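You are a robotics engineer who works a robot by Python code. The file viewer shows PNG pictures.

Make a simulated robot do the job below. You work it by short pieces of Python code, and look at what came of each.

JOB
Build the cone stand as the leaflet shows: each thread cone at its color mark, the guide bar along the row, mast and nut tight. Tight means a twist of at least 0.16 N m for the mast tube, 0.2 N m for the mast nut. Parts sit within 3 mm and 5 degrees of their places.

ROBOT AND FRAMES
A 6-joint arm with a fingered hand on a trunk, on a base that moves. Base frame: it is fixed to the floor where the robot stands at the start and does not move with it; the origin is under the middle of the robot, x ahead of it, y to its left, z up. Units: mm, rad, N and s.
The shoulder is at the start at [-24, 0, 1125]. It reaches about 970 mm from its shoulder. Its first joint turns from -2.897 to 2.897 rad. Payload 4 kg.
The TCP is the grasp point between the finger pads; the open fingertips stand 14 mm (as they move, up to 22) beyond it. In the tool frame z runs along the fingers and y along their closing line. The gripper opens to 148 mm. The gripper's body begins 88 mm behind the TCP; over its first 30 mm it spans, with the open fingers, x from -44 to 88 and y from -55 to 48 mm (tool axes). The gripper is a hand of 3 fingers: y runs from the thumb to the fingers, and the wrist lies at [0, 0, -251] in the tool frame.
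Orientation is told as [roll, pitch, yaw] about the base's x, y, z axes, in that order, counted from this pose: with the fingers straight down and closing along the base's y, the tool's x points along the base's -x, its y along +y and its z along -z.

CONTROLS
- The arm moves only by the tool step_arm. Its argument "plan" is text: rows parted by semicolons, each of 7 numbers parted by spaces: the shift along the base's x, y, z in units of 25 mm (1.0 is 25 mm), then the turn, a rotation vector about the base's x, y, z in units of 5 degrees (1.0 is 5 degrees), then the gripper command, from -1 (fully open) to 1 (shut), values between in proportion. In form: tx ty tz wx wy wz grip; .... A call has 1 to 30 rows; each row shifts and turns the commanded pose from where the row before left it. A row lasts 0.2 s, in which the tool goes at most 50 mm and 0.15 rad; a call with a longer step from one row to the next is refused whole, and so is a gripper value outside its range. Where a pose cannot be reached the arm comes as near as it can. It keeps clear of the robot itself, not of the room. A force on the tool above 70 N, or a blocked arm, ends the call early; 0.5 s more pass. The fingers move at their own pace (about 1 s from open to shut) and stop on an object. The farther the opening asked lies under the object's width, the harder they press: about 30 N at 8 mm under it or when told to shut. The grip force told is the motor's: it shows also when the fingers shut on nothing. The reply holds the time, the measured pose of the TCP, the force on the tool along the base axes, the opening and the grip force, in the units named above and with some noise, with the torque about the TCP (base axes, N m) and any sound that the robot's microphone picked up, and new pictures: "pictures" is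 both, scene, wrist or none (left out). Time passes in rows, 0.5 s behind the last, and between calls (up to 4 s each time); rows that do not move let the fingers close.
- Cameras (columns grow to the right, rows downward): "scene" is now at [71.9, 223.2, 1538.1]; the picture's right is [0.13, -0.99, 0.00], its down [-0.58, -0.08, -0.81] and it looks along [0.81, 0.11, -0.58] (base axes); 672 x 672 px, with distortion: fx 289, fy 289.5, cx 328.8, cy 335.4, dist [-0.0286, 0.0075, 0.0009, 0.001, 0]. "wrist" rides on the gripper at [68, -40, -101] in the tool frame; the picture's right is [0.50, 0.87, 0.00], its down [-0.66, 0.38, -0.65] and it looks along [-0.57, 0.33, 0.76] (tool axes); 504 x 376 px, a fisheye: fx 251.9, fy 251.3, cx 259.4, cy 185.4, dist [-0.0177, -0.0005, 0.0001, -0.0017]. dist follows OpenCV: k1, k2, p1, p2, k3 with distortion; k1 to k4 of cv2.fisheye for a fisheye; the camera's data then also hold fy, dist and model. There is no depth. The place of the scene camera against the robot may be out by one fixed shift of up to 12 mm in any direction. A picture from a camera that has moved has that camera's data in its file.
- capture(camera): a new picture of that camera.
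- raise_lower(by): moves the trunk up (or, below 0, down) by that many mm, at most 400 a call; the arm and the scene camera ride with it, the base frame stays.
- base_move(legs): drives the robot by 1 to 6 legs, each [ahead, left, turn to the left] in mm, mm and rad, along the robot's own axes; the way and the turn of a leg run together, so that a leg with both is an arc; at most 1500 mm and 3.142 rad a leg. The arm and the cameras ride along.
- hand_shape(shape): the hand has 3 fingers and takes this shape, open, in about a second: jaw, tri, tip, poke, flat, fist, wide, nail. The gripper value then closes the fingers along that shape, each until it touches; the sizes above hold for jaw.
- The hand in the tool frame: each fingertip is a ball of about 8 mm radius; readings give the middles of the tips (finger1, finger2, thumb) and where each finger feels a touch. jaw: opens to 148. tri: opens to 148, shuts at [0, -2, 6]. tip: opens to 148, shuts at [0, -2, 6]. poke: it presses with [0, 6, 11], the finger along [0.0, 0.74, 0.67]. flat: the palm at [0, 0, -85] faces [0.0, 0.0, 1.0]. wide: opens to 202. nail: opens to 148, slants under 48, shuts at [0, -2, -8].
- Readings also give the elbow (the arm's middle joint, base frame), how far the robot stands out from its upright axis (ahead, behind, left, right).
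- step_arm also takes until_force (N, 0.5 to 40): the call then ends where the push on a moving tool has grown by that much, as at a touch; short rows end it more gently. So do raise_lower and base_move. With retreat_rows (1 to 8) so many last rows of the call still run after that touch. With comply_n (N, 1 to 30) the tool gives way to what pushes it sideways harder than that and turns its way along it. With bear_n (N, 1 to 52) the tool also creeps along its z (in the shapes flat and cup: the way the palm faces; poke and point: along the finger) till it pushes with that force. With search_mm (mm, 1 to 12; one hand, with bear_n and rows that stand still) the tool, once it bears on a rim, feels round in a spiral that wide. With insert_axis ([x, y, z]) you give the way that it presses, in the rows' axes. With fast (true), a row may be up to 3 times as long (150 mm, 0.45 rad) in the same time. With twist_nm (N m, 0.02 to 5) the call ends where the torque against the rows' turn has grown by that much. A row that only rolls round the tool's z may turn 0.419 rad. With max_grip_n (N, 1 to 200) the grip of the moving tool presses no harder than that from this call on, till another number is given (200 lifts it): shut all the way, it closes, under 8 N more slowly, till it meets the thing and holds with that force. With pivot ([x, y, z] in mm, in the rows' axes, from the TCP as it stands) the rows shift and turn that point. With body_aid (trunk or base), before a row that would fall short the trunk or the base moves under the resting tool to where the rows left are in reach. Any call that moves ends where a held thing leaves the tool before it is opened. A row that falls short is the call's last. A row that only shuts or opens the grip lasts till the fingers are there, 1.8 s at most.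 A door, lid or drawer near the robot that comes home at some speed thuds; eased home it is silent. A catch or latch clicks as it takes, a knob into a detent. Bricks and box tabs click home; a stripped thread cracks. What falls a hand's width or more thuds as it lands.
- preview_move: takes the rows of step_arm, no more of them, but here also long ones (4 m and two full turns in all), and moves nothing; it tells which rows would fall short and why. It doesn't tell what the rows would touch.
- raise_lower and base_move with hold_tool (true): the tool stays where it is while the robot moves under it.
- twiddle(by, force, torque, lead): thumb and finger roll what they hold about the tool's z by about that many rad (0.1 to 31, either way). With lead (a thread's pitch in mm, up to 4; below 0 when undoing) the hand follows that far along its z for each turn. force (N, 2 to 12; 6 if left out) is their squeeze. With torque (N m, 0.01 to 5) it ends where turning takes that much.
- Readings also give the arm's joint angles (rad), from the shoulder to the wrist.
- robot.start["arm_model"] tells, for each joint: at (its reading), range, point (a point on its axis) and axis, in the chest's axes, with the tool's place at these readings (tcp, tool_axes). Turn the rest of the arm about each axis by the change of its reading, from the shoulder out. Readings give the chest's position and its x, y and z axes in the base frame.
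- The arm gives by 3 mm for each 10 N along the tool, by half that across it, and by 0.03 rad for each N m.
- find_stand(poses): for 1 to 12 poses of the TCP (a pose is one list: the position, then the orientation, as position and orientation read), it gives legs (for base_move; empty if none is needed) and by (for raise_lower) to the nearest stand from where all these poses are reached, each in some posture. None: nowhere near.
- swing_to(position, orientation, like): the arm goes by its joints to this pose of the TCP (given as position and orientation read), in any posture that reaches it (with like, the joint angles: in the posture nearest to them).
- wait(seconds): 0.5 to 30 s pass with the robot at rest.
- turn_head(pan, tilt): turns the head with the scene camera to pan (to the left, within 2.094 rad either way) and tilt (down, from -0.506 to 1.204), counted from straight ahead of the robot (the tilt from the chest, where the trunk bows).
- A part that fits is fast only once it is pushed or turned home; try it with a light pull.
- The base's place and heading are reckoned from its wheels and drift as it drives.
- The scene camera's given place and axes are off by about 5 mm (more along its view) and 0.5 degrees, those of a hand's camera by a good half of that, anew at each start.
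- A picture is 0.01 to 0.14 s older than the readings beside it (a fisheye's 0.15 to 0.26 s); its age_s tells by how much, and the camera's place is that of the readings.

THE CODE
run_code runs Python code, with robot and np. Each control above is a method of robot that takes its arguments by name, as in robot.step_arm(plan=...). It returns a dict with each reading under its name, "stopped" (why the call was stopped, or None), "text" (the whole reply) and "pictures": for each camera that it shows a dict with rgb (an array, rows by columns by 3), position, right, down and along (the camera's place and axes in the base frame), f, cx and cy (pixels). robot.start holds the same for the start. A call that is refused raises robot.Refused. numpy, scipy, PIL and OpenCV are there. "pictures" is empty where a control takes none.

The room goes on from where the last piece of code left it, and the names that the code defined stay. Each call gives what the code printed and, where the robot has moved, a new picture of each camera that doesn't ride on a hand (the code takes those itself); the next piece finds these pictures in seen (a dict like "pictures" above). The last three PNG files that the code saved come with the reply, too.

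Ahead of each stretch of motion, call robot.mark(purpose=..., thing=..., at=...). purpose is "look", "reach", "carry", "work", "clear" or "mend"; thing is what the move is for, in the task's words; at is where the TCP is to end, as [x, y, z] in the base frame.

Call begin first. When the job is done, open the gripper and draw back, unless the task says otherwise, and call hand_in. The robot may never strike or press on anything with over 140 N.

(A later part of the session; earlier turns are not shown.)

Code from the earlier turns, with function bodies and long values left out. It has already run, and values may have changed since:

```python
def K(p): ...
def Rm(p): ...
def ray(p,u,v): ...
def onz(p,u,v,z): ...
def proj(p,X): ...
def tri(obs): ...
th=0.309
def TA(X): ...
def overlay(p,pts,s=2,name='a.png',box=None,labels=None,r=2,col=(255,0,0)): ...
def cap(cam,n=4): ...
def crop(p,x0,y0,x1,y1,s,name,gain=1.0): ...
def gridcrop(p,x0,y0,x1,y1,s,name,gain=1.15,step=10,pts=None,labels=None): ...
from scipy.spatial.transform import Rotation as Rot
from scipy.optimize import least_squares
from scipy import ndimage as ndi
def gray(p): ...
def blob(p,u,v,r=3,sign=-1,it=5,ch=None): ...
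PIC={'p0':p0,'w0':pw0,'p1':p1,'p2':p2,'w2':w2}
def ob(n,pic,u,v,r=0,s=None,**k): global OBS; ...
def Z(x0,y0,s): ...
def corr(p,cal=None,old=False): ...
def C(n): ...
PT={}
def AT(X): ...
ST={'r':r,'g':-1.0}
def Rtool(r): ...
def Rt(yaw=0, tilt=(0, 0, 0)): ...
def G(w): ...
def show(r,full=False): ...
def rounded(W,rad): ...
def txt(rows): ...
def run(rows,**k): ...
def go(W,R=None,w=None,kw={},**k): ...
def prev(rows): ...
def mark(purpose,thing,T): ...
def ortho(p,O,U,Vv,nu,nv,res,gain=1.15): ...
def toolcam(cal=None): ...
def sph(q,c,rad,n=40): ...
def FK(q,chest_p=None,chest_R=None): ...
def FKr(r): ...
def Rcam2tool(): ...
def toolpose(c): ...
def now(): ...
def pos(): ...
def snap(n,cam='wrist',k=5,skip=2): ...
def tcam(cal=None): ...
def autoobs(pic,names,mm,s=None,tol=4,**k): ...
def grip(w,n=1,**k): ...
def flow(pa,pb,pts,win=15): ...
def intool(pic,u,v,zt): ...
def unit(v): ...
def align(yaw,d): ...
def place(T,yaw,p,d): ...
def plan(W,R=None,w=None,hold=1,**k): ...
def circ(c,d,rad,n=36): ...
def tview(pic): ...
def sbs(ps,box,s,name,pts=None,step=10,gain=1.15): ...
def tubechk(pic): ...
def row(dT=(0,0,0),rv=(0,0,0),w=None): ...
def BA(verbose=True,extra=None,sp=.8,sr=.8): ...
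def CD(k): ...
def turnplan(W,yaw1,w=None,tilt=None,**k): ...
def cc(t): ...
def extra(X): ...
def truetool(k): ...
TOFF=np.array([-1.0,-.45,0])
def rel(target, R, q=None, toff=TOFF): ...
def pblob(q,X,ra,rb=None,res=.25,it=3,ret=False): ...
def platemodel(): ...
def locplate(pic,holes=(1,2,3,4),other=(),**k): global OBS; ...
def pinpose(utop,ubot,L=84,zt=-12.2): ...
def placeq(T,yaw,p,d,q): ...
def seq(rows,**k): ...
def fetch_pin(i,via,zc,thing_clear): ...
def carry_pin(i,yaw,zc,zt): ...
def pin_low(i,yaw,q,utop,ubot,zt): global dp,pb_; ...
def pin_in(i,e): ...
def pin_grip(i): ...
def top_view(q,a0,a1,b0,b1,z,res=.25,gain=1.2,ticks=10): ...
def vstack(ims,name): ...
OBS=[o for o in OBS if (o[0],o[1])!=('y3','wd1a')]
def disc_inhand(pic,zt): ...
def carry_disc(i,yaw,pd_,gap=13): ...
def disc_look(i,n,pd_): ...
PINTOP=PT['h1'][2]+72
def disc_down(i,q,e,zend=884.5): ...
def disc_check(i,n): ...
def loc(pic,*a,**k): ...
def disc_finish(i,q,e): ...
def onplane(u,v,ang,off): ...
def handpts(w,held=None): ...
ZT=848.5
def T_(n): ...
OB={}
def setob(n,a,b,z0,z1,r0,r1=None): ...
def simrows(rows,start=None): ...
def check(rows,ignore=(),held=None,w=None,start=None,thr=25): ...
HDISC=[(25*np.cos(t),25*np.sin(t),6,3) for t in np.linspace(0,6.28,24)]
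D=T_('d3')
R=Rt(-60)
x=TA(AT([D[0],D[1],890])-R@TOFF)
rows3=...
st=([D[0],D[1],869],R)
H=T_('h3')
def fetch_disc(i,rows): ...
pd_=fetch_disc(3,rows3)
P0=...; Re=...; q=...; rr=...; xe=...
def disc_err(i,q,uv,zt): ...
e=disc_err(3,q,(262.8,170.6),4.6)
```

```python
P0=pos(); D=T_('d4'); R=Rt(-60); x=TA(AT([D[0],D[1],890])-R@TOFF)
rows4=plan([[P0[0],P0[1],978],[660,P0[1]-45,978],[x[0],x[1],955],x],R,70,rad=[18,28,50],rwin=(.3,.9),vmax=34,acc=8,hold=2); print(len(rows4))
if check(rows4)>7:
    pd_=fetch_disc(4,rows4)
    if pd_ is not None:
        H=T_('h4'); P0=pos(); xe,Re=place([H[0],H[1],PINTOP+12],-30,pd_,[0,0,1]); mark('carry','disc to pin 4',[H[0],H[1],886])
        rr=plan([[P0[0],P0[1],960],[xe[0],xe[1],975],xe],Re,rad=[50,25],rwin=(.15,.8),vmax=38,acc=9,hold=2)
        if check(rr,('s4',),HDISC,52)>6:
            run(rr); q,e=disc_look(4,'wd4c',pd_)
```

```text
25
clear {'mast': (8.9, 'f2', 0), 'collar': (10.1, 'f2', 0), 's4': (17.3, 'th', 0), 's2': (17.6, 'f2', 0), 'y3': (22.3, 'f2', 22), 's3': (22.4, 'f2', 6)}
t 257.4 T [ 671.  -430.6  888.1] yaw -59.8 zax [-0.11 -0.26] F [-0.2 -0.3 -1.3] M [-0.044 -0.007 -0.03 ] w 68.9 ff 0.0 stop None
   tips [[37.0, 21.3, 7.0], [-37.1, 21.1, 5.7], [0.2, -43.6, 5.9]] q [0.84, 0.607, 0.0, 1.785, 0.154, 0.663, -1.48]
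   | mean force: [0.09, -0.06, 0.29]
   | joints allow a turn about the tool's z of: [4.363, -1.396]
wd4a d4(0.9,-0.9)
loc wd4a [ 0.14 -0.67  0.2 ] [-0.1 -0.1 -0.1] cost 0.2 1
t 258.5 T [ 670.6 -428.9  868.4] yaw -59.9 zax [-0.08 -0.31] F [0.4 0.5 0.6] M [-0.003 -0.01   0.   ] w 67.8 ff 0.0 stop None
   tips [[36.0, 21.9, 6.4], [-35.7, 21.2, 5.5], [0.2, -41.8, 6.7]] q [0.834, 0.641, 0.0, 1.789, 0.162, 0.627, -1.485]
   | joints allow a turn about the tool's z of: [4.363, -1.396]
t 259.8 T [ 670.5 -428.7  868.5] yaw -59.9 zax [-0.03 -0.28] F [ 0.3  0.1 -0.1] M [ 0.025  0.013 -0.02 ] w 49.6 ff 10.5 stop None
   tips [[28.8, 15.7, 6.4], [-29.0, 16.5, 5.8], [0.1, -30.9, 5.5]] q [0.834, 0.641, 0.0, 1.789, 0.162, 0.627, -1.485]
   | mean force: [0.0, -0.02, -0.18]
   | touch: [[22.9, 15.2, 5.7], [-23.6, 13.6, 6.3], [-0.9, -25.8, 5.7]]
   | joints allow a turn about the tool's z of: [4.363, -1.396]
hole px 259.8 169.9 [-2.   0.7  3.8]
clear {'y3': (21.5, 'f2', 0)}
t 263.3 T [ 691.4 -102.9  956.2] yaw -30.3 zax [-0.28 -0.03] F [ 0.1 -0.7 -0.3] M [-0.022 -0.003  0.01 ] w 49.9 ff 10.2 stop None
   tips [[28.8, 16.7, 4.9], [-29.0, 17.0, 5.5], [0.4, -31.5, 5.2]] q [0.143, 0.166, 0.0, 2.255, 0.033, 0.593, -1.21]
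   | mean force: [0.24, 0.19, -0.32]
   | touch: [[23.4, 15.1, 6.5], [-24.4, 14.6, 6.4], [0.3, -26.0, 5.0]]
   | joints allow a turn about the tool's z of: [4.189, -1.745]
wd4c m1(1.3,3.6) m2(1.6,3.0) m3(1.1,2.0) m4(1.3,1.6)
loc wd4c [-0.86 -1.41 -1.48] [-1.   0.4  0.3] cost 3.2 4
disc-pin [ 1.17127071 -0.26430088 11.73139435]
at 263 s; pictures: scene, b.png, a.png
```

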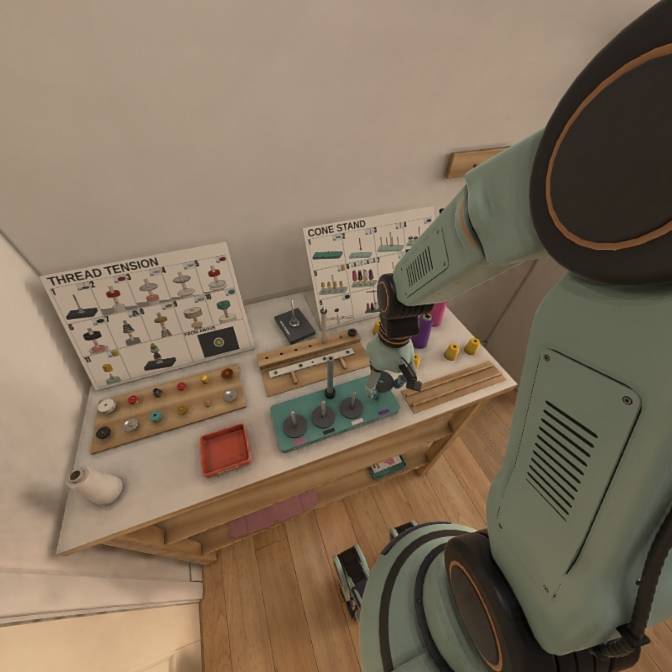

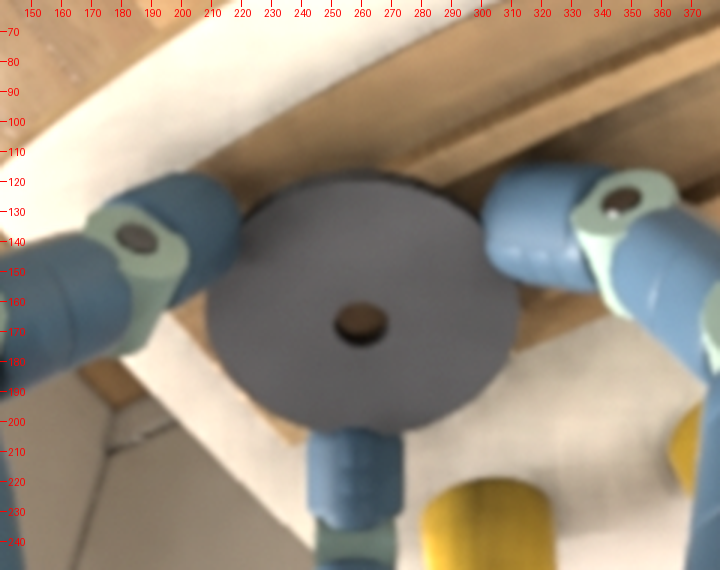

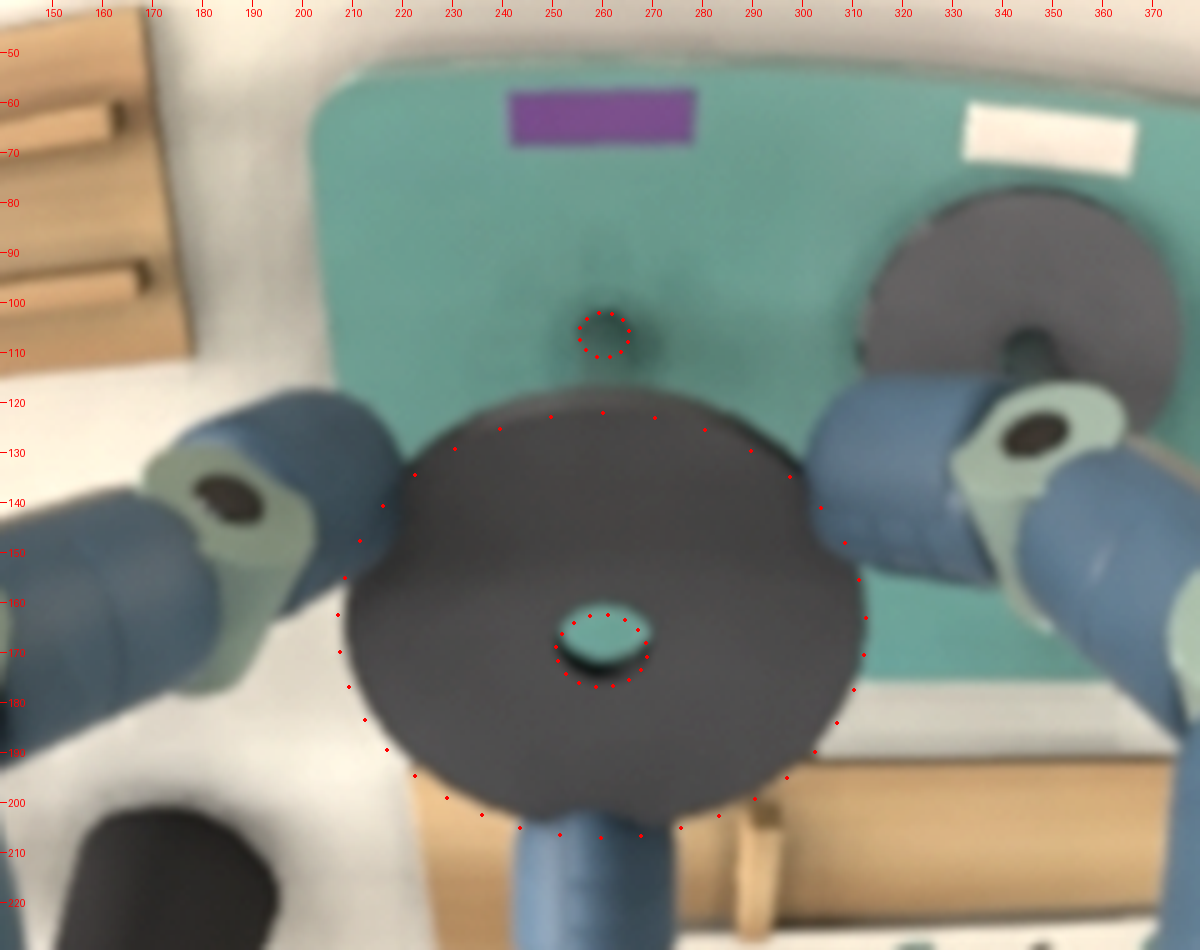

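```python
e=disc_err(4,q,(260.2,167.9),4.8)
print(disc_finish(4,q,e))
# holder geometry from an earlier close view
qq=loc('wd1a'); Y=PT['y1']; 
def cone_pts(c,z0,z1,r0,r1,d=(0,0,1)): return circ([c[0],c[1],z0],d,r0)+circ([c[0],c[1],z1],d,r1)
sbs([qq,CD('w5b'),CD('w6')],[(260,205,315,285),(105,5,175,70),(0,50,110,140)],6,'b.png',cone_pts(PT['y1'],ZT,Y[2],16,11.5)+cone_pts(PT['y4'],ZT,Y[2],16,11.5)+cone_pts(PT['black'],ZT,PT['black'][2],27,11),gain=1.2)
```

```text
[-1.42360967  0.53950391  4.8       ] [ 0.58728638 -0.06500437 10.73341625]
t 267.6 T [ 689.4 -103.4  886. ] yaw -30.3 zax [-0.23  0.07] F [0.  0.4 1.5] M [-0.006 -0.019  0.03 ] w 49.9 ff 10.1 stop None
   tips [[28.6, 16.7, 5.9], [-29.0, 17.0, 5.5], [0.4, -31.5, 5.2]] q [0.141, 0.34, 0.0, 2.288, 0.051, 0.386, -1.227]
   | touch: [[23.3, 14.6, 5.2], [-24.6, 16.1, 6.3], [0.4, -25.2, 4.8]]
   | joints allow a turn about the tool's z of: [4.189, -1.745]
[ 690.54055181 -103.2219807   886.44831051]
t 269.1 T [ 689.2 -103.4  886.4] yaw -30.3 zax [-0.13  0.01] F [-0.3  1.   3.9] M [ 0.083 -0.037  0.02 ] w 70.1 ff 0.1 stop None
   tips [[38.9, 21.5, 6.2], [-39.0, 21.5, 5.8], [-0.4, -41.2, 4.6]] q [0.141, 0.339, 0.0, 2.288, 0.052, 0.386, -1.229]
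   | mean force: [0.01, -0.23, 1.68]
   | touch: [[38.6, 23.9, 14.9], [-38.5, 23.3, 14.9], -]
   | joints allow a turn about the tool's z of: [4.189, -1.745]
wd4e m2(1.1,2.4)
loc wd4e [-0.63 -1.01 -0.99] [-0.5  0.2  0.1] cost 1.0 1
True
loc wd1a [-0.02  0.01 -0.87] [0.2 0.3 0.4] cost 1.2 4
at 269 s; pictures: scene, a.png, b.png
```

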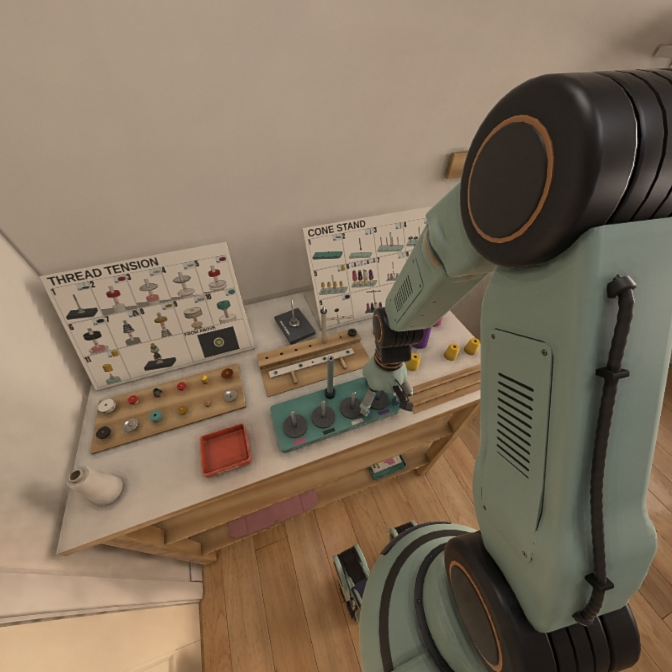

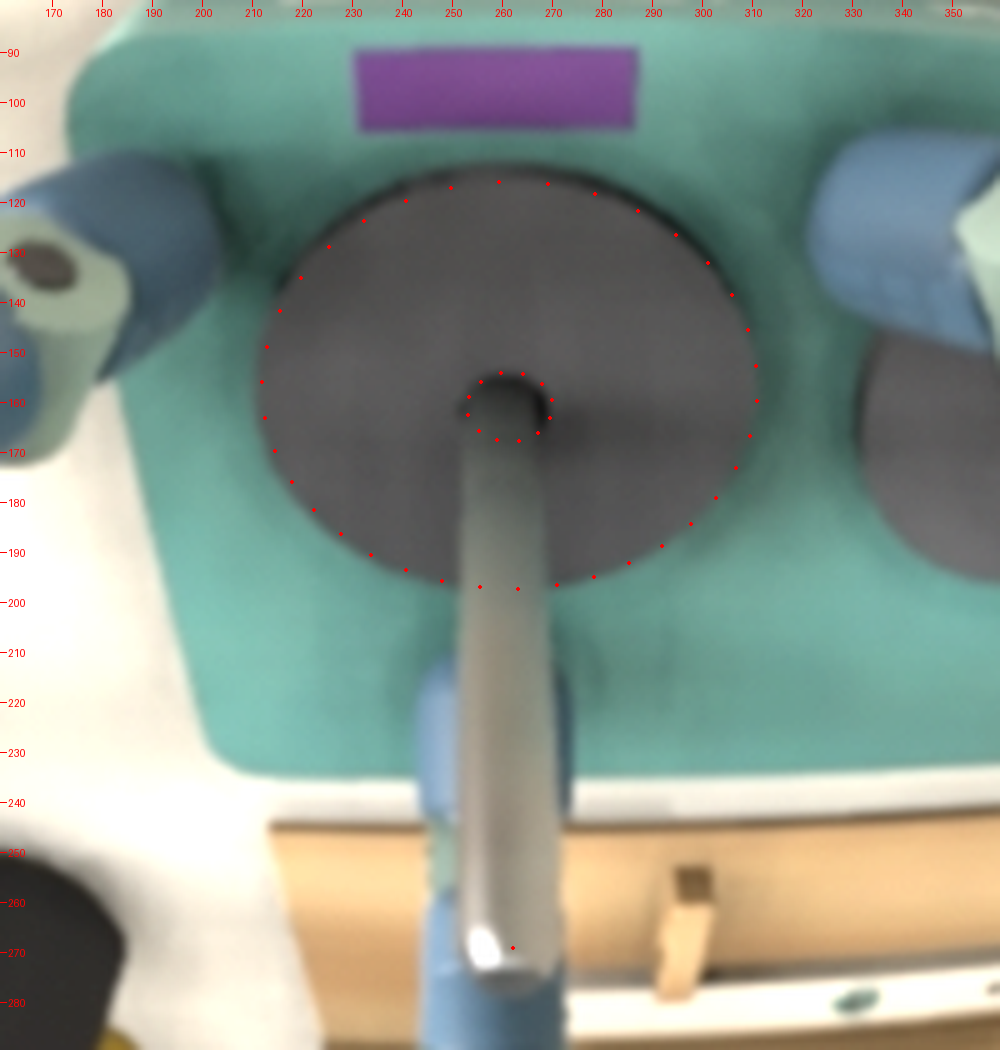

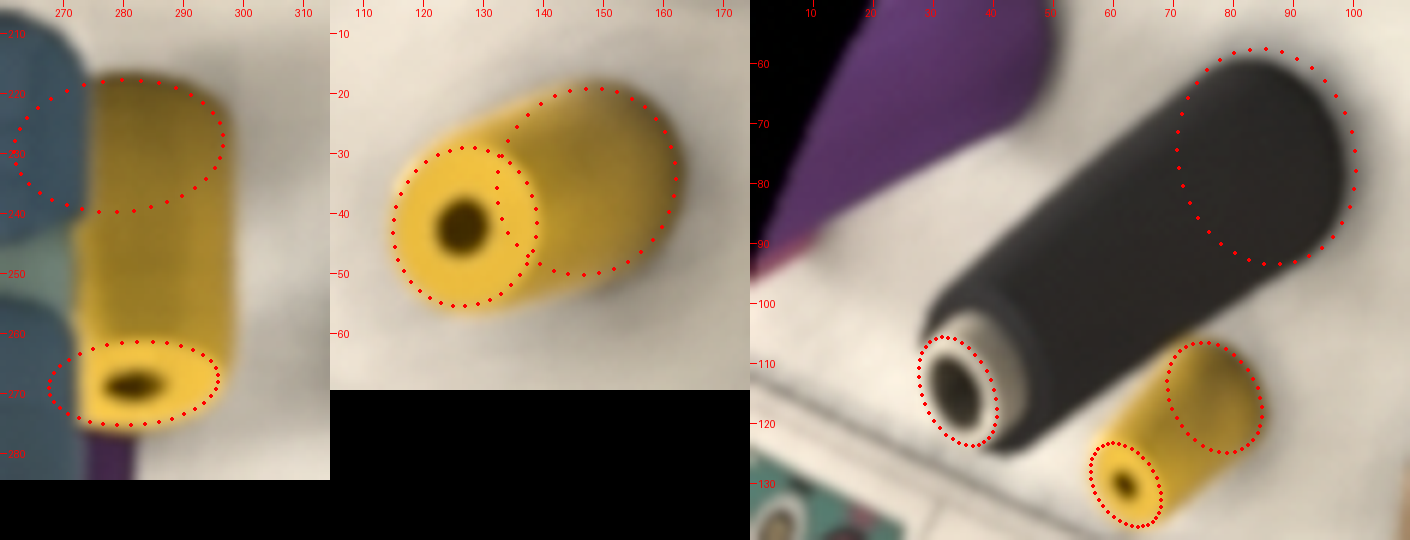

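```python
for n in('black','purple','pink'): setob(n,*T_(n)[:2],ZT,961,27,16)
def holder_hover(n,W,yaw=-30,rad=30,rwin=(.2,.85),vmax=38):
    Y=T_(n); R=Rt(yaw); x=TA(AT([Y[0],Y[1],915])-R@TOFF); P0=pos()
    rows=plan([[P0[0],P0[1],980]]+W+[[x[0],x[1],975],x],R,52,rad=rad,rwin=rwin,gwin=(.3,.8),vmax=vmax,acc=9,hold=2)
    c=check(rows+[row([0,0,-11],w=52)]*3,(n,)); return rows,c
rows,c=holder_hover('y1',[],rad=[22,40])
if c>6:
    Y=T_('y1'); mark('reach','cone holder 1',[Y[0],Y[1],880]); run(rows); print(pos())
    snap('wy1a'); autoobs('wy1a',['y1'],7.5,s=.35); q=loc('wy1a')
    gridcrop(q,0,0,504,376,2.5,'a.png',step=20,pts=[PT[n] for n in('y1','y2','y3','y4','black','purple','pink')]+cone_pts(PT['y1'],ZT,PT['y1'][2],17,12))
```

```text
clear {'black': (8.9, 'f2', 16), 's3': (19.9, 'f1', 0), 's4': (23.3, 'f1', 5)}
t 272.1 T [ 764.3 -247.5  913.5] yaw -29.8 zax [-0.5  -0.18] F [-0.7 -0.3  0.5] M [-0.038 -0.019  0.02 ] w 52.2 ff 0.0 stop None
   tips [[29.1, 17.4, 5.9], [-28.9, 16.8, 5.1], [0.2, -34.3, 5.5]] q [0.428, 0.471, 0.0, 1.895, 0.08, 0.661, -1.534]
   | mean force: [0.17, 0.25, -0.34]
   | joints allow a turn about the tool's z of: [4.538, -1.396]
[ 763.85555305 -248.39501822  913.47755126]
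wy1a y1(-27.7,34.9)X
loc wy1a no landmarks
at 272 s; pictures: scene, a.png
```

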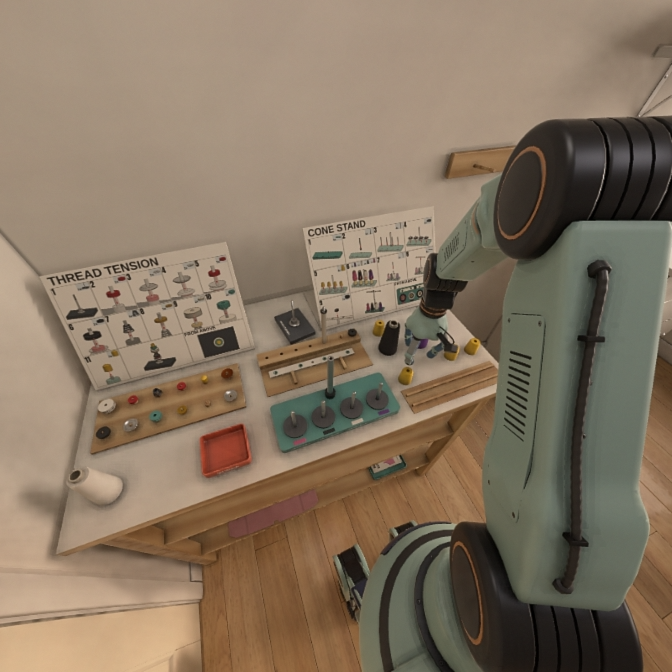

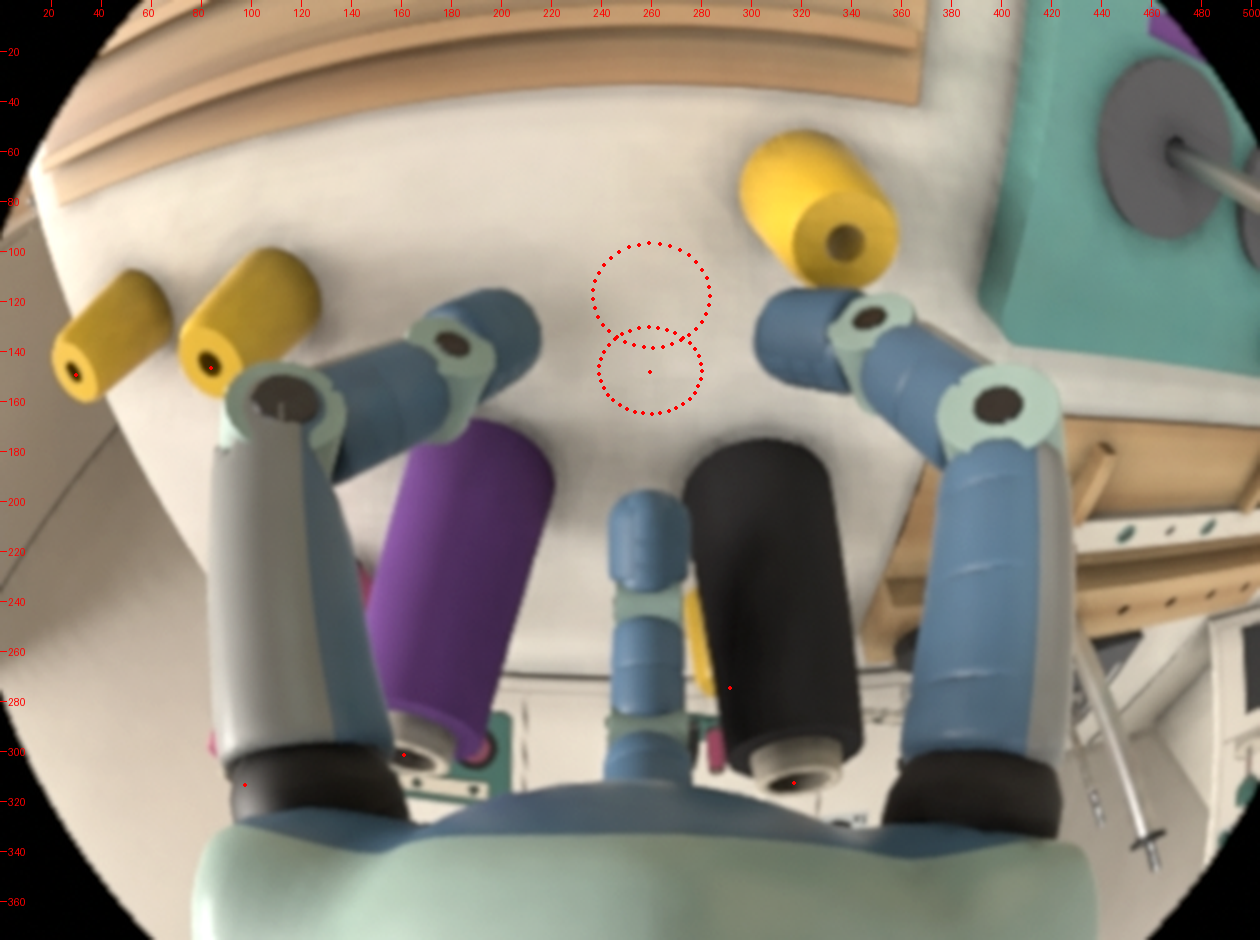

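```python
r=robot.wait(seconds=1.0); show(r)
snap('wy1b'); snap('py1','scene')
OBS=[o for o in OBS if o[0]!='y1' or True]
autoobs('wy1b',['y2','y3'],6.5,s=.35); ob('h4','wy1b',469.5,61,s=1.5); q=loc('wy1b')
print(flow(PIC['wy1a'],PIC['wy1b'],[(337,96),(310,60),(84,145),(470,60)]))
u,v=blob(PIC['wy1b'],337.5,96.5,11); Yn=onz(q,u,v,PT['y1'][2]); print(u,v,TA(Yn))
sbs([q,C('py1')],[(280,35,380,135),(365,305,495,415)],7,'a.png',cone_pts(Yn,ZT,Yn[2],17,12)+[PT[n] for n in('y2','y3','y4','black')],gain=1.1)
```

```text
t 273.1 T [ 764.4 -247.4  913.7] yaw -29.8 zax [-0.5  -0.18] F [-0.1  0.7 -0.1] M [-0.016 -0.016  0.04 ] w 52.2 ff 0.1 stop None
   tips [[29.1, 17.4, 5.9], [-28.9, 16.8, 5.1], [0.2, -34.3, 5.5]] q [0.426, 0.469, 0.0, 1.895, 0.08, 0.661, -1.534]
   | mean force: [0.03, 0.15, 0.09]
wy1b y2(-0.9,-1.0) y3(-0.9,-0.6)
loc wy1b [ 1.24 -0.55 -1.07] [-0.4 -0.2  0.4] cost 3.6 3
[[-0.55996704  0.42570496]
 [ 0.08813477  0.06717682]
 [-0.32419586  0.39732361]
 [-0.24191284  0.2152977 ]]
336.6347839863511 97.49408731852806 [ 731.70318407 -208.91893048  890.33501003]
at 273 s; pictures: scene, a.png
```

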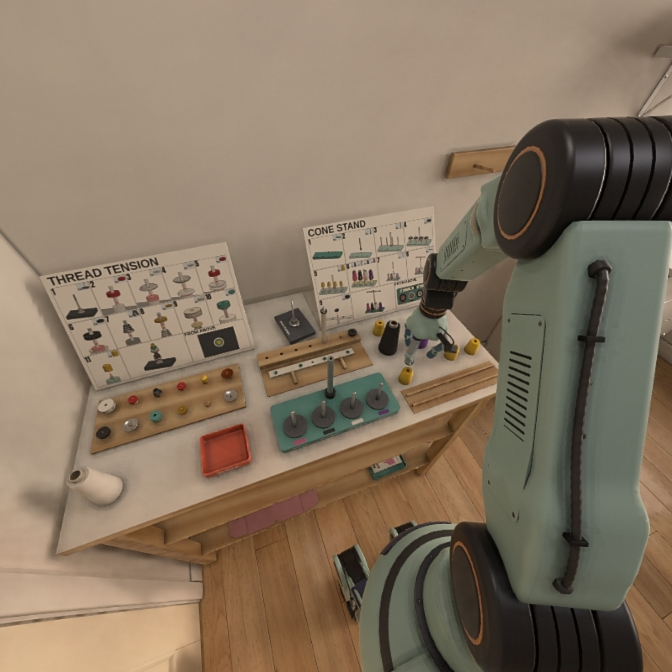

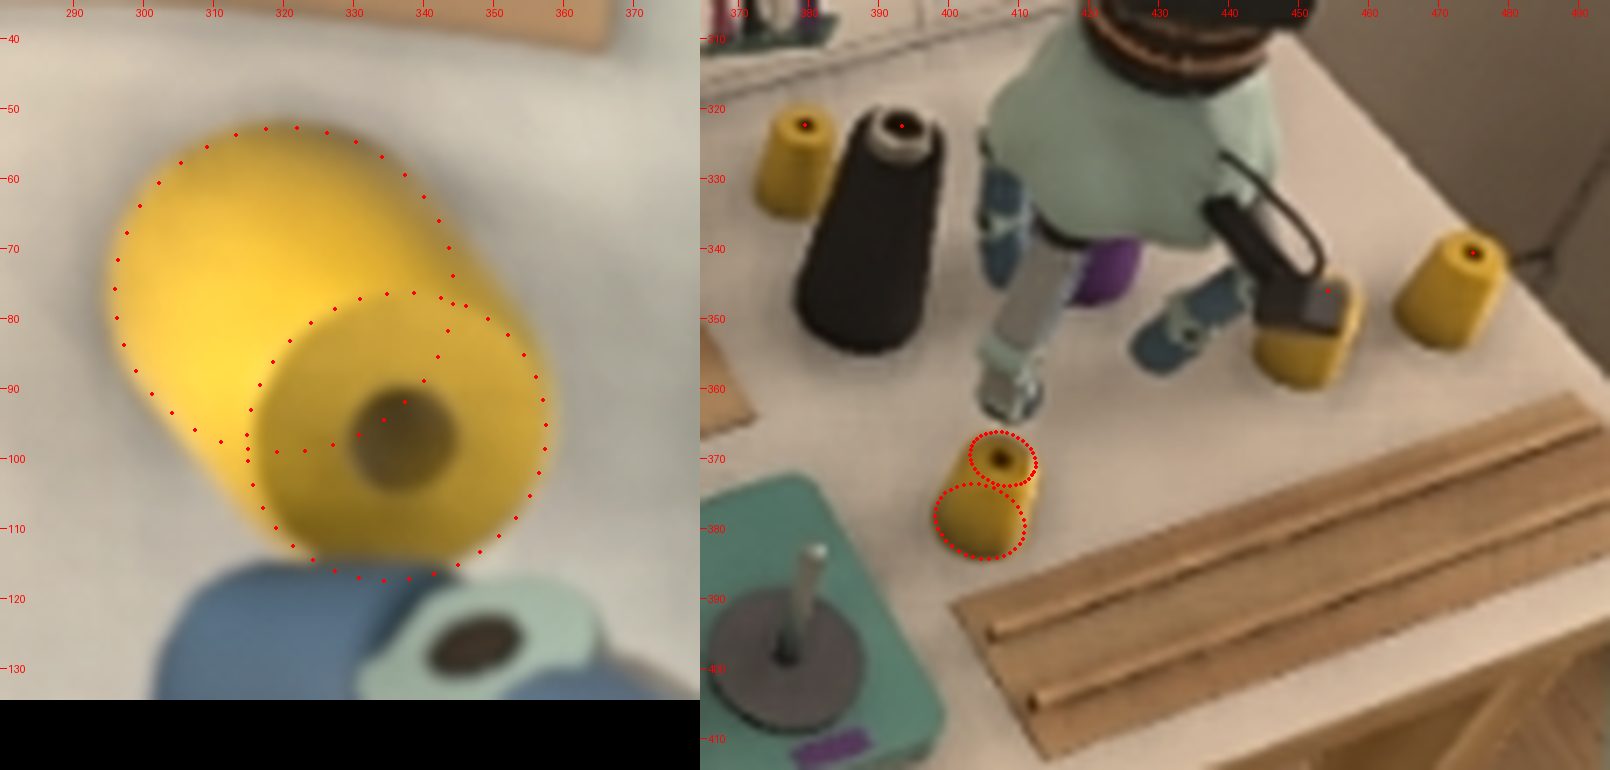

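```python
for o in list(OBS):
    if o[0]=='y1': OBS.remove(o); OBS.append(('y1old',)+o[1:])
PT['y1old']=PT['y1']; PT['y1']=Yn+AT([.1,.1,0]); setob('y1',*T_('y1')[:2],ZT,891,17,12)
Y=T_('y1'); R=Rt(-30); x=rel([Y[0],Y[1],880.5],R,q); mark('mend','cone holder 1 (found shifted)',x)
rows=plan([[x[0],x[1],921],x],R,48,rad=14,vmax=20,acc=7,hold=1); check(rows)
run(rows); print(pos()); r=grip(14,2,max_grip_n=10)
snap('wy1c'); autoobs('wy1c',['y2','y3'],6.5,s=.35); q=loc('wy1c')
gridcrop(q,190,100,330,240,7,'a.png',pts=cone_pts(PT['y1'],ZT,PT['y1'][2],17.3,12)+circ(PT['y1'],[0,0,1],4.5,16),gain=1.1)
```

```text
clear {'y1': (7.4, 'f2', 7), 'black': (8.6, 'f2', 1)}
t 274.8 T [ 729.3 -206.7  880.9] yaw -29.8 zax [-0.08 -0.02] F [-0.6  0.6  0.8] M [-0.016 -0.016  0.01 ] w 48.8 ff 0.1 stop None
   tips [[28.1, 16.8, 5.9], [-27.2, 16.1, 6.6], [-0.1, -31.9, 6.2]] q [0.37, 0.456, 0.0, 2.073, 0.103, 0.492, -1.508]
   | joints allow a turn about the tool's z of: [4.538, -1.396]
[ 730.83826455 -205.56768628  880.49494754]
t 276.0 T [ 729.2 -206.7  881. ] yaw -29.8 zax [-0.08 -0.02] F [0.4 0.2 0.4] M [ 0.006 -0.013  0.01 ] w 27.7 ff 10.4 stop None
   tips [[18.6, 10.0, 4.3], [-18.2, 10.0, 4.8], [0.0, -19.2, 5.2]] q [0.372, 0.454, 0.0, 2.073, 0.103, 0.492, -1.508]
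   | mean force: [0.03, 0.0, 0.27]
   | touch: [[13.1, 9.1, 5.5], [-12.8, 8.1, 6.5], [0.0, -14.5, 5.8]]
   | joints allow a turn about the tool's z of: [4.538, -1.396]
wy1c y2(1.0,0.1)
loc wy1c [-0.38 -0.55  0.35] [-0.2 -0.  -0.2] cost 0.2 1
at 276 s; pictures: scene, a.png
```

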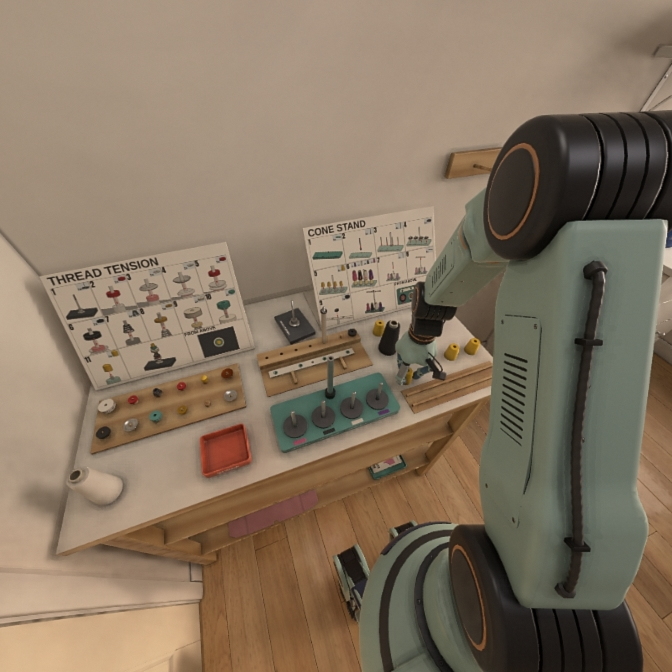

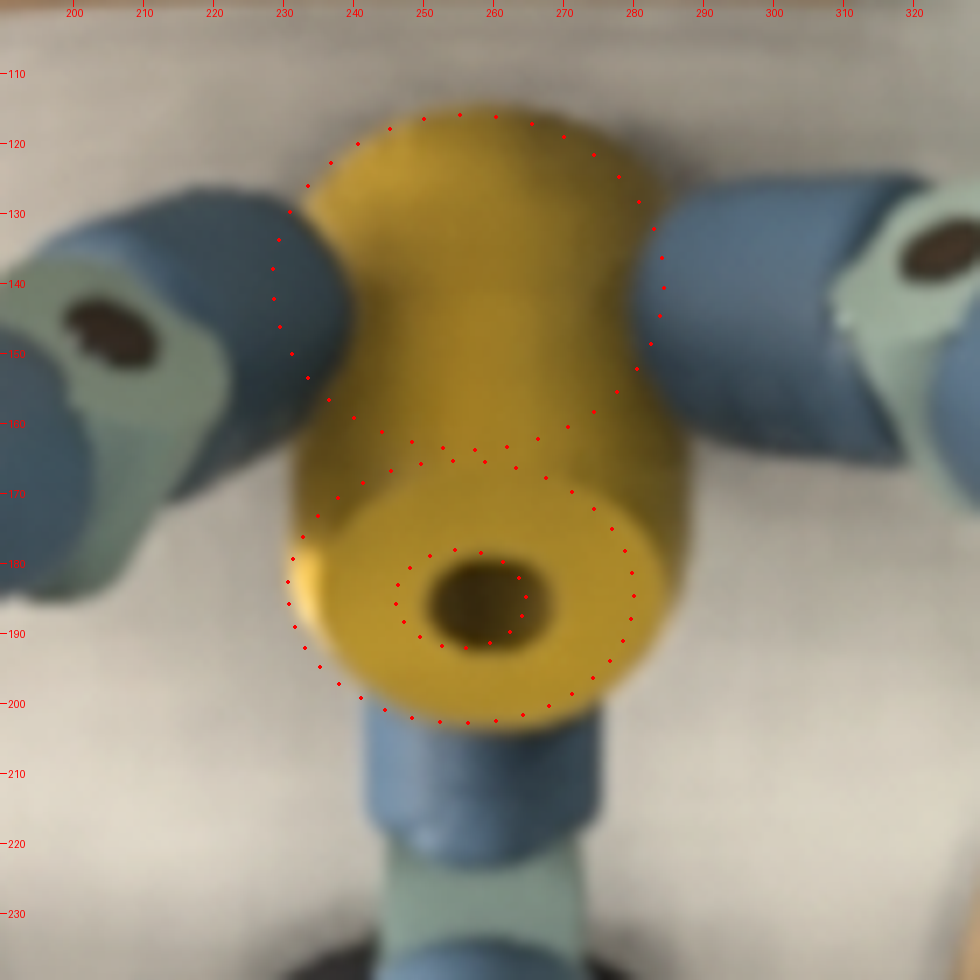

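```python
from scipy.spatial import ConvexHull
def yellow(rgb):
    f=rgb.astype(float); return ((f[...,0]+f[...,1])/2-f[...,2])/(f.sum(2)/3+12)
def hullpts(q,circles):
    uv=proj(q,np.vstack([circ(c,d,r_,60) for c,d,r_ in circles])); h=ConvexHull(uv); return uv[h.vertices],h.equations
def edges(q,circles,score,span=4,bad=None,minstep=.25):
    Vv,_=hullpts(q,circles); Vv=np.vstack([Vv,Vv[:1]]); s=np.r_[0,np.cumsum(np.linalg.norm(np.diff(Vv,axis=0),axis=1))]
    t=np.arange(0,s[-1],1.5); Pp=np.stack([np.interp(t,s,Vv[:,k]) for k in(0,1)],1); Tn=np.roll(Pp,-1,0)-np.roll(Pp,1,0); Tn/=np.linalg.norm(Tn,axis=1)[:,None]; N=np.stack([Tn[:,1],-Tn[:,0]],1)
    if ((Pp-Pp.mean(0))*N).sum()<0: N=-N
    o=np.arange(-span,span+.01,.2); out=[]; f=q['rgb'].astype(float)
    for p_,n_ in zip(Pp,N):
        xy=p_+o[:,None]*n_
        if xy.min()<0 or xy[:,0].max()>f.shape[1]-1 or xy[:,1].max()>f.shape[0]-1: continue
        I=np.stack([ndi.map_coordinates(f[...,c],[xy[:,1],xy[:,0]],order=1) for c in range(3)],1)
        a,b=I[:4].mean(0),I[-4:].mean(0)
        if not score(a,b): continue
        w=(I-a)@(b-a)/((b-a)@(b-a)); k=np.argmax(w>.5)
        if k==0: continue
        out.append(p_+n_*(o[k-1]+.2*(.5-w[k-1])/(w[k]-w[k-1])))
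    return np.array(out)
def isyel(c): return ((c[0]+c[1])/2-c[2])/(c.sum()/3+12)>.5
def isblue(c): return c[2]>c[0]+6 and c[2]>c[1]-6
ysc=lambda a,b: isyel(a) and not isyel(b) and not isblue(b) and b.sum()>150
def hdist(q,circles,E):
    _,eq=hullpts(q,circles); return (E@eq[:,:2].T+eq[:,2]).max(1)
up=np.array([0,0,1.])
data=[]
for k,n in (('wy1b','y1'),('wy1b','y2'),('wy1b','y3'),('w5b','y4'),('wd1a','y2'),('wd1a','y1old'),('w6','y4')):
    qq=loc(k); u,v=blob(PIC[k],*proj(qq,PT[n])[0],6.5*252/np.linalg.norm(PT[n]-qq['position'])); top_=onz(qq,u,v,PT[n][2])
    E=edges(qq,[(top_-up*42,up,17.5),(top_,up,12)],ysc); data.append((qq,top_,E))
def fm(x): return np.concatenate([hdist(qq,[(t_-up*x[0],up,x[1]),(t_-up*x[3],up,x[2]),(t_,up,11.7)],E) for qq,t_,E in data])
s=least_squares(fm,[42,17.5,12.8,1.5],loss='soft_l1',f_scale=.4); print(s.x,np.std(s.fun),len(s.fun)); YM=s.x
def holder_fit(pic,z0,uv0=(259.5,186),sz=.7,name='a.png'):
    q=tview(pic); u,v=blob(PIC[pic],*uv0,13); 
    def mk(x):
        d=unit([x[3],x[4],1]); t_=x[:3]; return [(t_+d*YM[0],d,YM[1]),(t_+d*YM[3],d,YM[2]),(t_,d,11.7)]
    x=np.r_[onz(q,u,v,z0),0,0]
    for it in range(2):
        E=edges(q,mk(x),ysc,span=5 if it==0 else 4)
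        s=least_squares(lambda x:np.r_[hdist(q,mk(x),E)/.5/np.sqrt(max(len(E),20)/20),(proj(q,x[:3])[0]-[u,v])/.3,(x[2]-z0)/sz,x[3:]/.08],x,loss='soft_l1'); x=s.x
    d=unit([x[3],x[4],1]); print('hole px',round(u,1),round(v,1),'top',x[:3].round(1),'tilt',np.degrees(x[3:]).round(1),'n',len(E),'rms',np.std(hdist(q,mk(x),E)).round(2))
    gridcrop(q,200,80,320,220,6,name,pts=sum([circ(*c) for c in mk(x)],[]),gain=1.1)
    return x[:3]+d*YM[0],d
yb,yd=holder_fit('wy1c',q['tool'][0][2]-PT['y1'][2]); print(yb)
```

```text
loc wy1b [ 1.24 -0.55 -1.07] [-0.4 -0.2  0.4] cost 3.6 3
loc wy1b [ 1.24 -0.55 -1.07] [-0.4 -0.2  0.4] cost 3.6 3
loc wy1b [ 1.24 -0.55 -1.07] [-0.4 -0.2  0.4] cost 3.6 3
loc w5b [ 0.05 -0.27 -0.51] [-0.1  0.1 -0.1] cost 2.4 11
loc wd1a [-0.02  0.01 -0.87] [0.2 0.3 0.4] cost 1.2 4
loc wd1a [-0.02  0.01 -0.87] [0.2 0.3 0.4] cost 1.2 4
loc w6 [-0.26 -0.15  0.13] [-0.3  0.1 -0. ] cost 0.5 11
[42.26094002 17.54765942 13.1422246   2.47602407] 0.624327191689689 614
hole px 259.0 185.8 top [ -0.2  -0.4 -11.4] tilt [0.3 0. ] n 99 rms 0.56
[ 0.02391109 -0.37152675 30.84083477]
at 276 s; pictures: a.png
```

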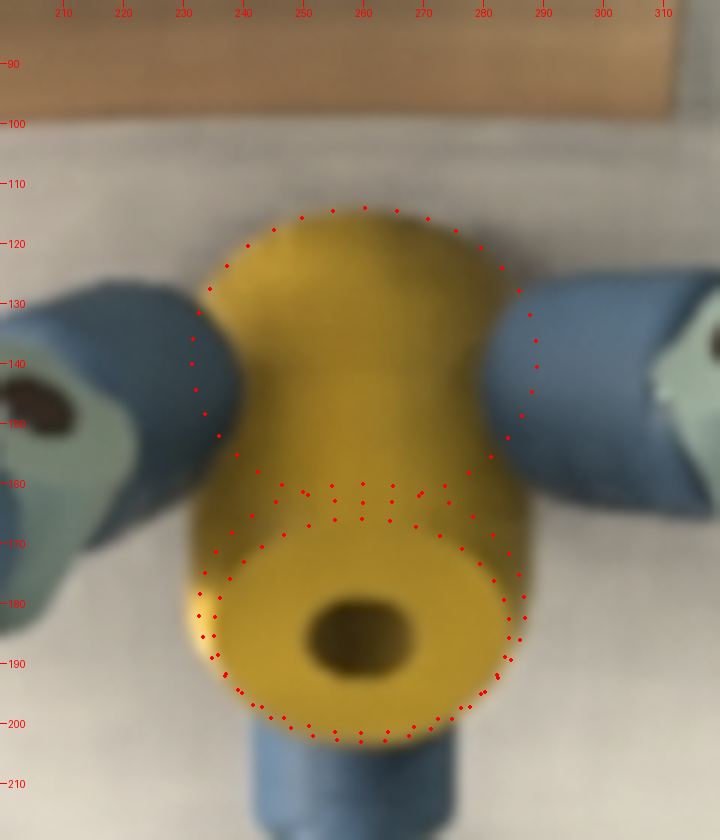

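```python
HHOLD=[(14*np.cos(t),14*np.sin(t),27,4) for t in np.linspace(0,6.28,16)]
def holder_carry(i,yaw,via,rad,rwin=(.15,.7),zl=990):
    H=T_('h%d'%i); xe,Re=place([H[0],H[1],PINTOP+8],yaw,yb,yd); P0=pos()
    rows=plan([[P0[0],P0[1],zl]]+[[a,b,z] for a,b,z in via(xe)]+[[xe[0],xe[1],998],xe],Re,rad=rad,rwin=rwin,vmax=38,acc=9,hold=2)
    c=check(rows,(),HHOLD,28); c2=check(rows+[row([0,0,-11])]*7,('s%d'%i,),HHOLD,28)
    if c<4 or c2<7: print('not run'); return None
    mark('carry','cone holder to pin %d'%i,[H[0],H[1],904]); run(rows); return holder_look(i,'wy%dh'%i)
def holder_look(i,n):
    global yb,yd
    snap(n); q=locplate(n,()); z0=(yb-yd*YM[0])[2]; yb,yd=holder_fit(n,z0)
    xt,Rt_=q['tool']; S=PT['h%d'%i].copy(); S[2]=PINTOP; e=TA(xt+Rt_@yb-S); tl=np.degrees(TA(Rt_@yd)[:2]); print('holder-pin',e.round(2),'lean',tl.round(1))
    gridcrop(q,120,30,400,230,3.5,'b.png',pts=circ(PT['h%d'%i]+[0,0,3.5],[0,0,1],28)+[PT['m%d'%k] for k in(1,2,3,4)],gain=1.2)
    return q,e,tl
del OB['y1']
res=holder_carry(1,-30,lambda xe:[(645,-120,1000),(645,xe[1]-35,1000)],[45,50,40,20,10])
```

```text
clear {'s1': (10.8, 'held', 16)}
clear {'s2': (20.5, 'th', 25)}
t 279.9 T [689.5 107.8 979.7] yaw -30.4 zax [0.73 0.11] F [-0.2  0.3 -0.5] M [-0.028 -0.022  0.05 ] w 27.6 ff 10.1 stop None
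   tips [[18.6, 10.0, 4.3], [-17.4, 11.1, 5.0], [0.0, -19.2, 5.2]] q [-0.431, 0.178, 0.0, 2.15, -0.094, 0.686, -0.539]
   | mean force: [0.04, 0.24, 0.24]
   | touch: [[12.5, 8.8, 5.6], [-12.6, 8.6, 6.0], [-0.3, -13.8, 6.1]]
   | joints allow a turn about the tool's z of: [3.491, -2.443]
wy1h m1(2.1,0.0) m2(2.4,0.2) m3(2.1,-0.6)
loc wy1h [-1.93 -0.16 -0.51] [ 0.2  0.6 -0. ] cost 2.6 3
hole px 260.2 186.0 top [  0.6  -0.4 -12.3] tilt [-0.4 -0.2] n 98 rms 0.55
holder-pin [-0.3   0.64  9.05] lean [ 0.7 -0.5]
at 280 s; pictures: scene, a.png, b.png
```

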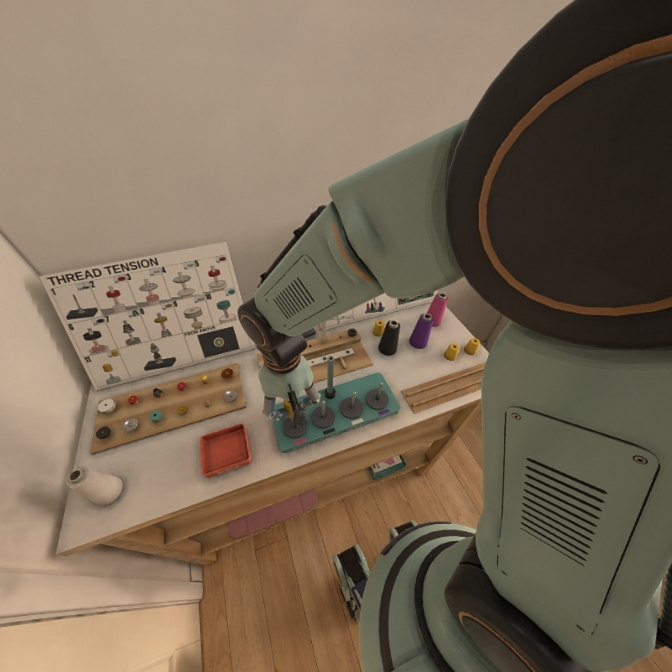

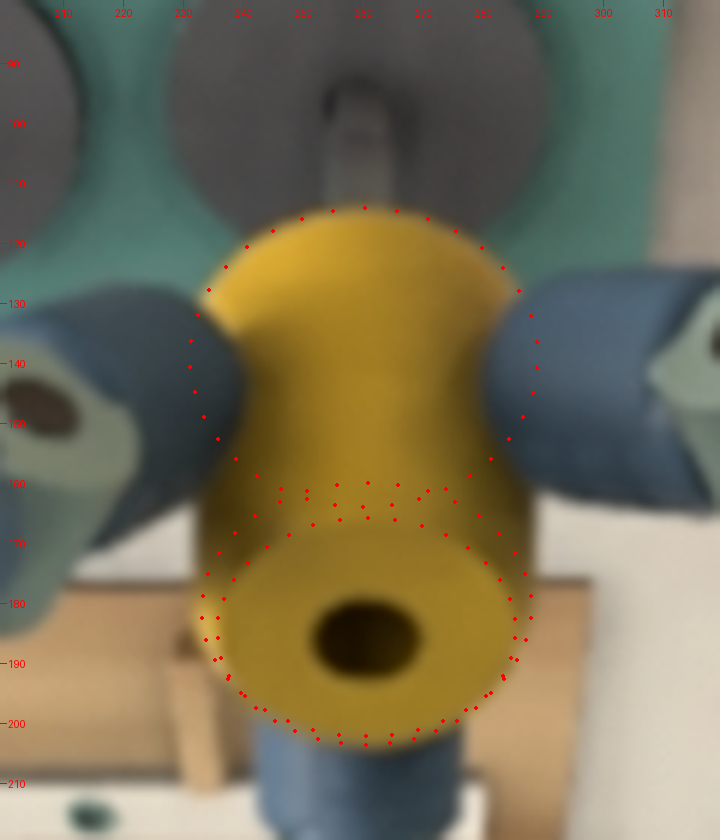

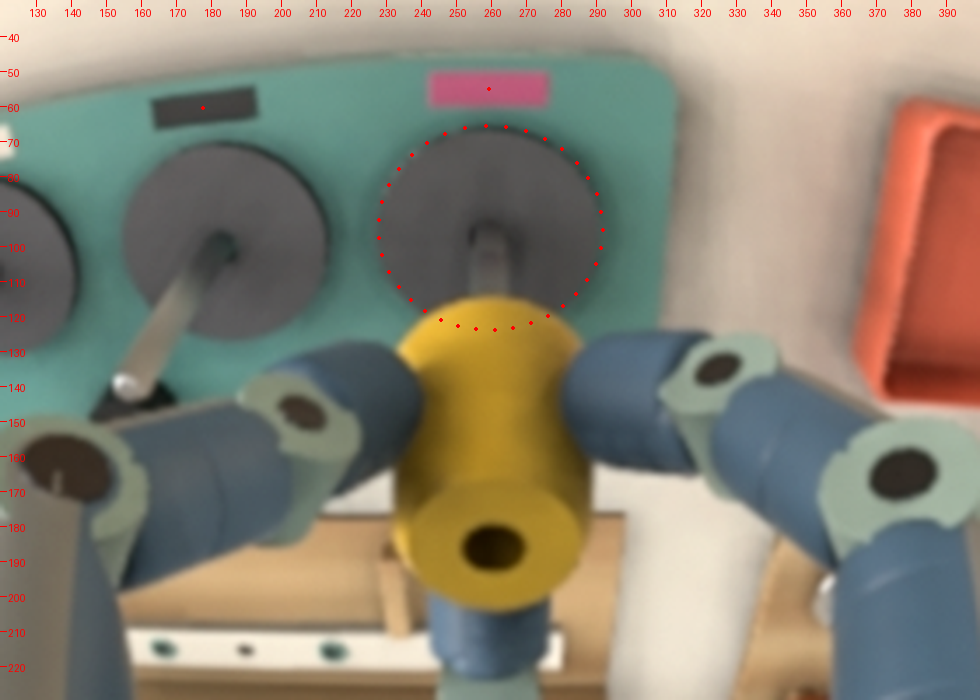

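```python
def holder_down(i,q,e,uf=4):
    z0=pos()[2]; tot=e[2]+72-3.5+1.5
    g=max(e[2]-6.5,1); steps=[g/2+1,g/2+1,2,2,2,2,3]; rest=tot-sum(steps)-6; n=int(np.ceil(rest/5)); steps+=[rest/n]*n+[3,1.5,1.5]
    rows=[row([-e[0]*.6,-e[1]*.6,-steps[0]]),row([-e[0]*.4,-e[1]*.4,-steps[1]])]+[row([0,0,-s]) for s in steps[2:]]
    r=run(rows,until_force=uf); gap=e[2]+72-3.5-(z0-pos()[2]); print('gap to disc',gap); return r,gap
q,e,tl=res
r,gap=holder_down(1,q,e+[.4,0,0])
robot.wait(seconds=0.5); snap('wy1d'); gridcrop(C('wy1d'),130,60,390,290,4.5,'a.png',step=20,gain=1.3)
```

```text
t 284.9 T [690.4 106.  905.5] yaw -30.3 zax [0.73 0.11] F [-0.6  1.8  0.5] M [-0.003  0.022  0.01 ] w 27.8 ff 9.6 stop stopped in row 22: the force on the tool changed by as much as was asked; the commanded pose now lies on the row's line, as far along as the tool got
   tips [[17.8, 12.0, 5.2], [-17.4, 11.1, 5.0], [0.3, -19.4, 4.7]] q [-0.415, 0.34, 0.0, 2.196, -0.124, 0.476, -0.517]
   | touch: [[11.7, 9.6, 6.0], [-13.4, 8.4, 6.2], [0.1, -14.4, 6.6]]
   | joints allow a turn about the tool's z of: [3.491, -2.443]
   | stopped in row 22: the force on the tool changed by as much as was asked; the commanded pose now lies on the row's line, as far along as the tool got
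gap to disc 2.7606664148978552
at 285 s; pictures: scene, a.png
```

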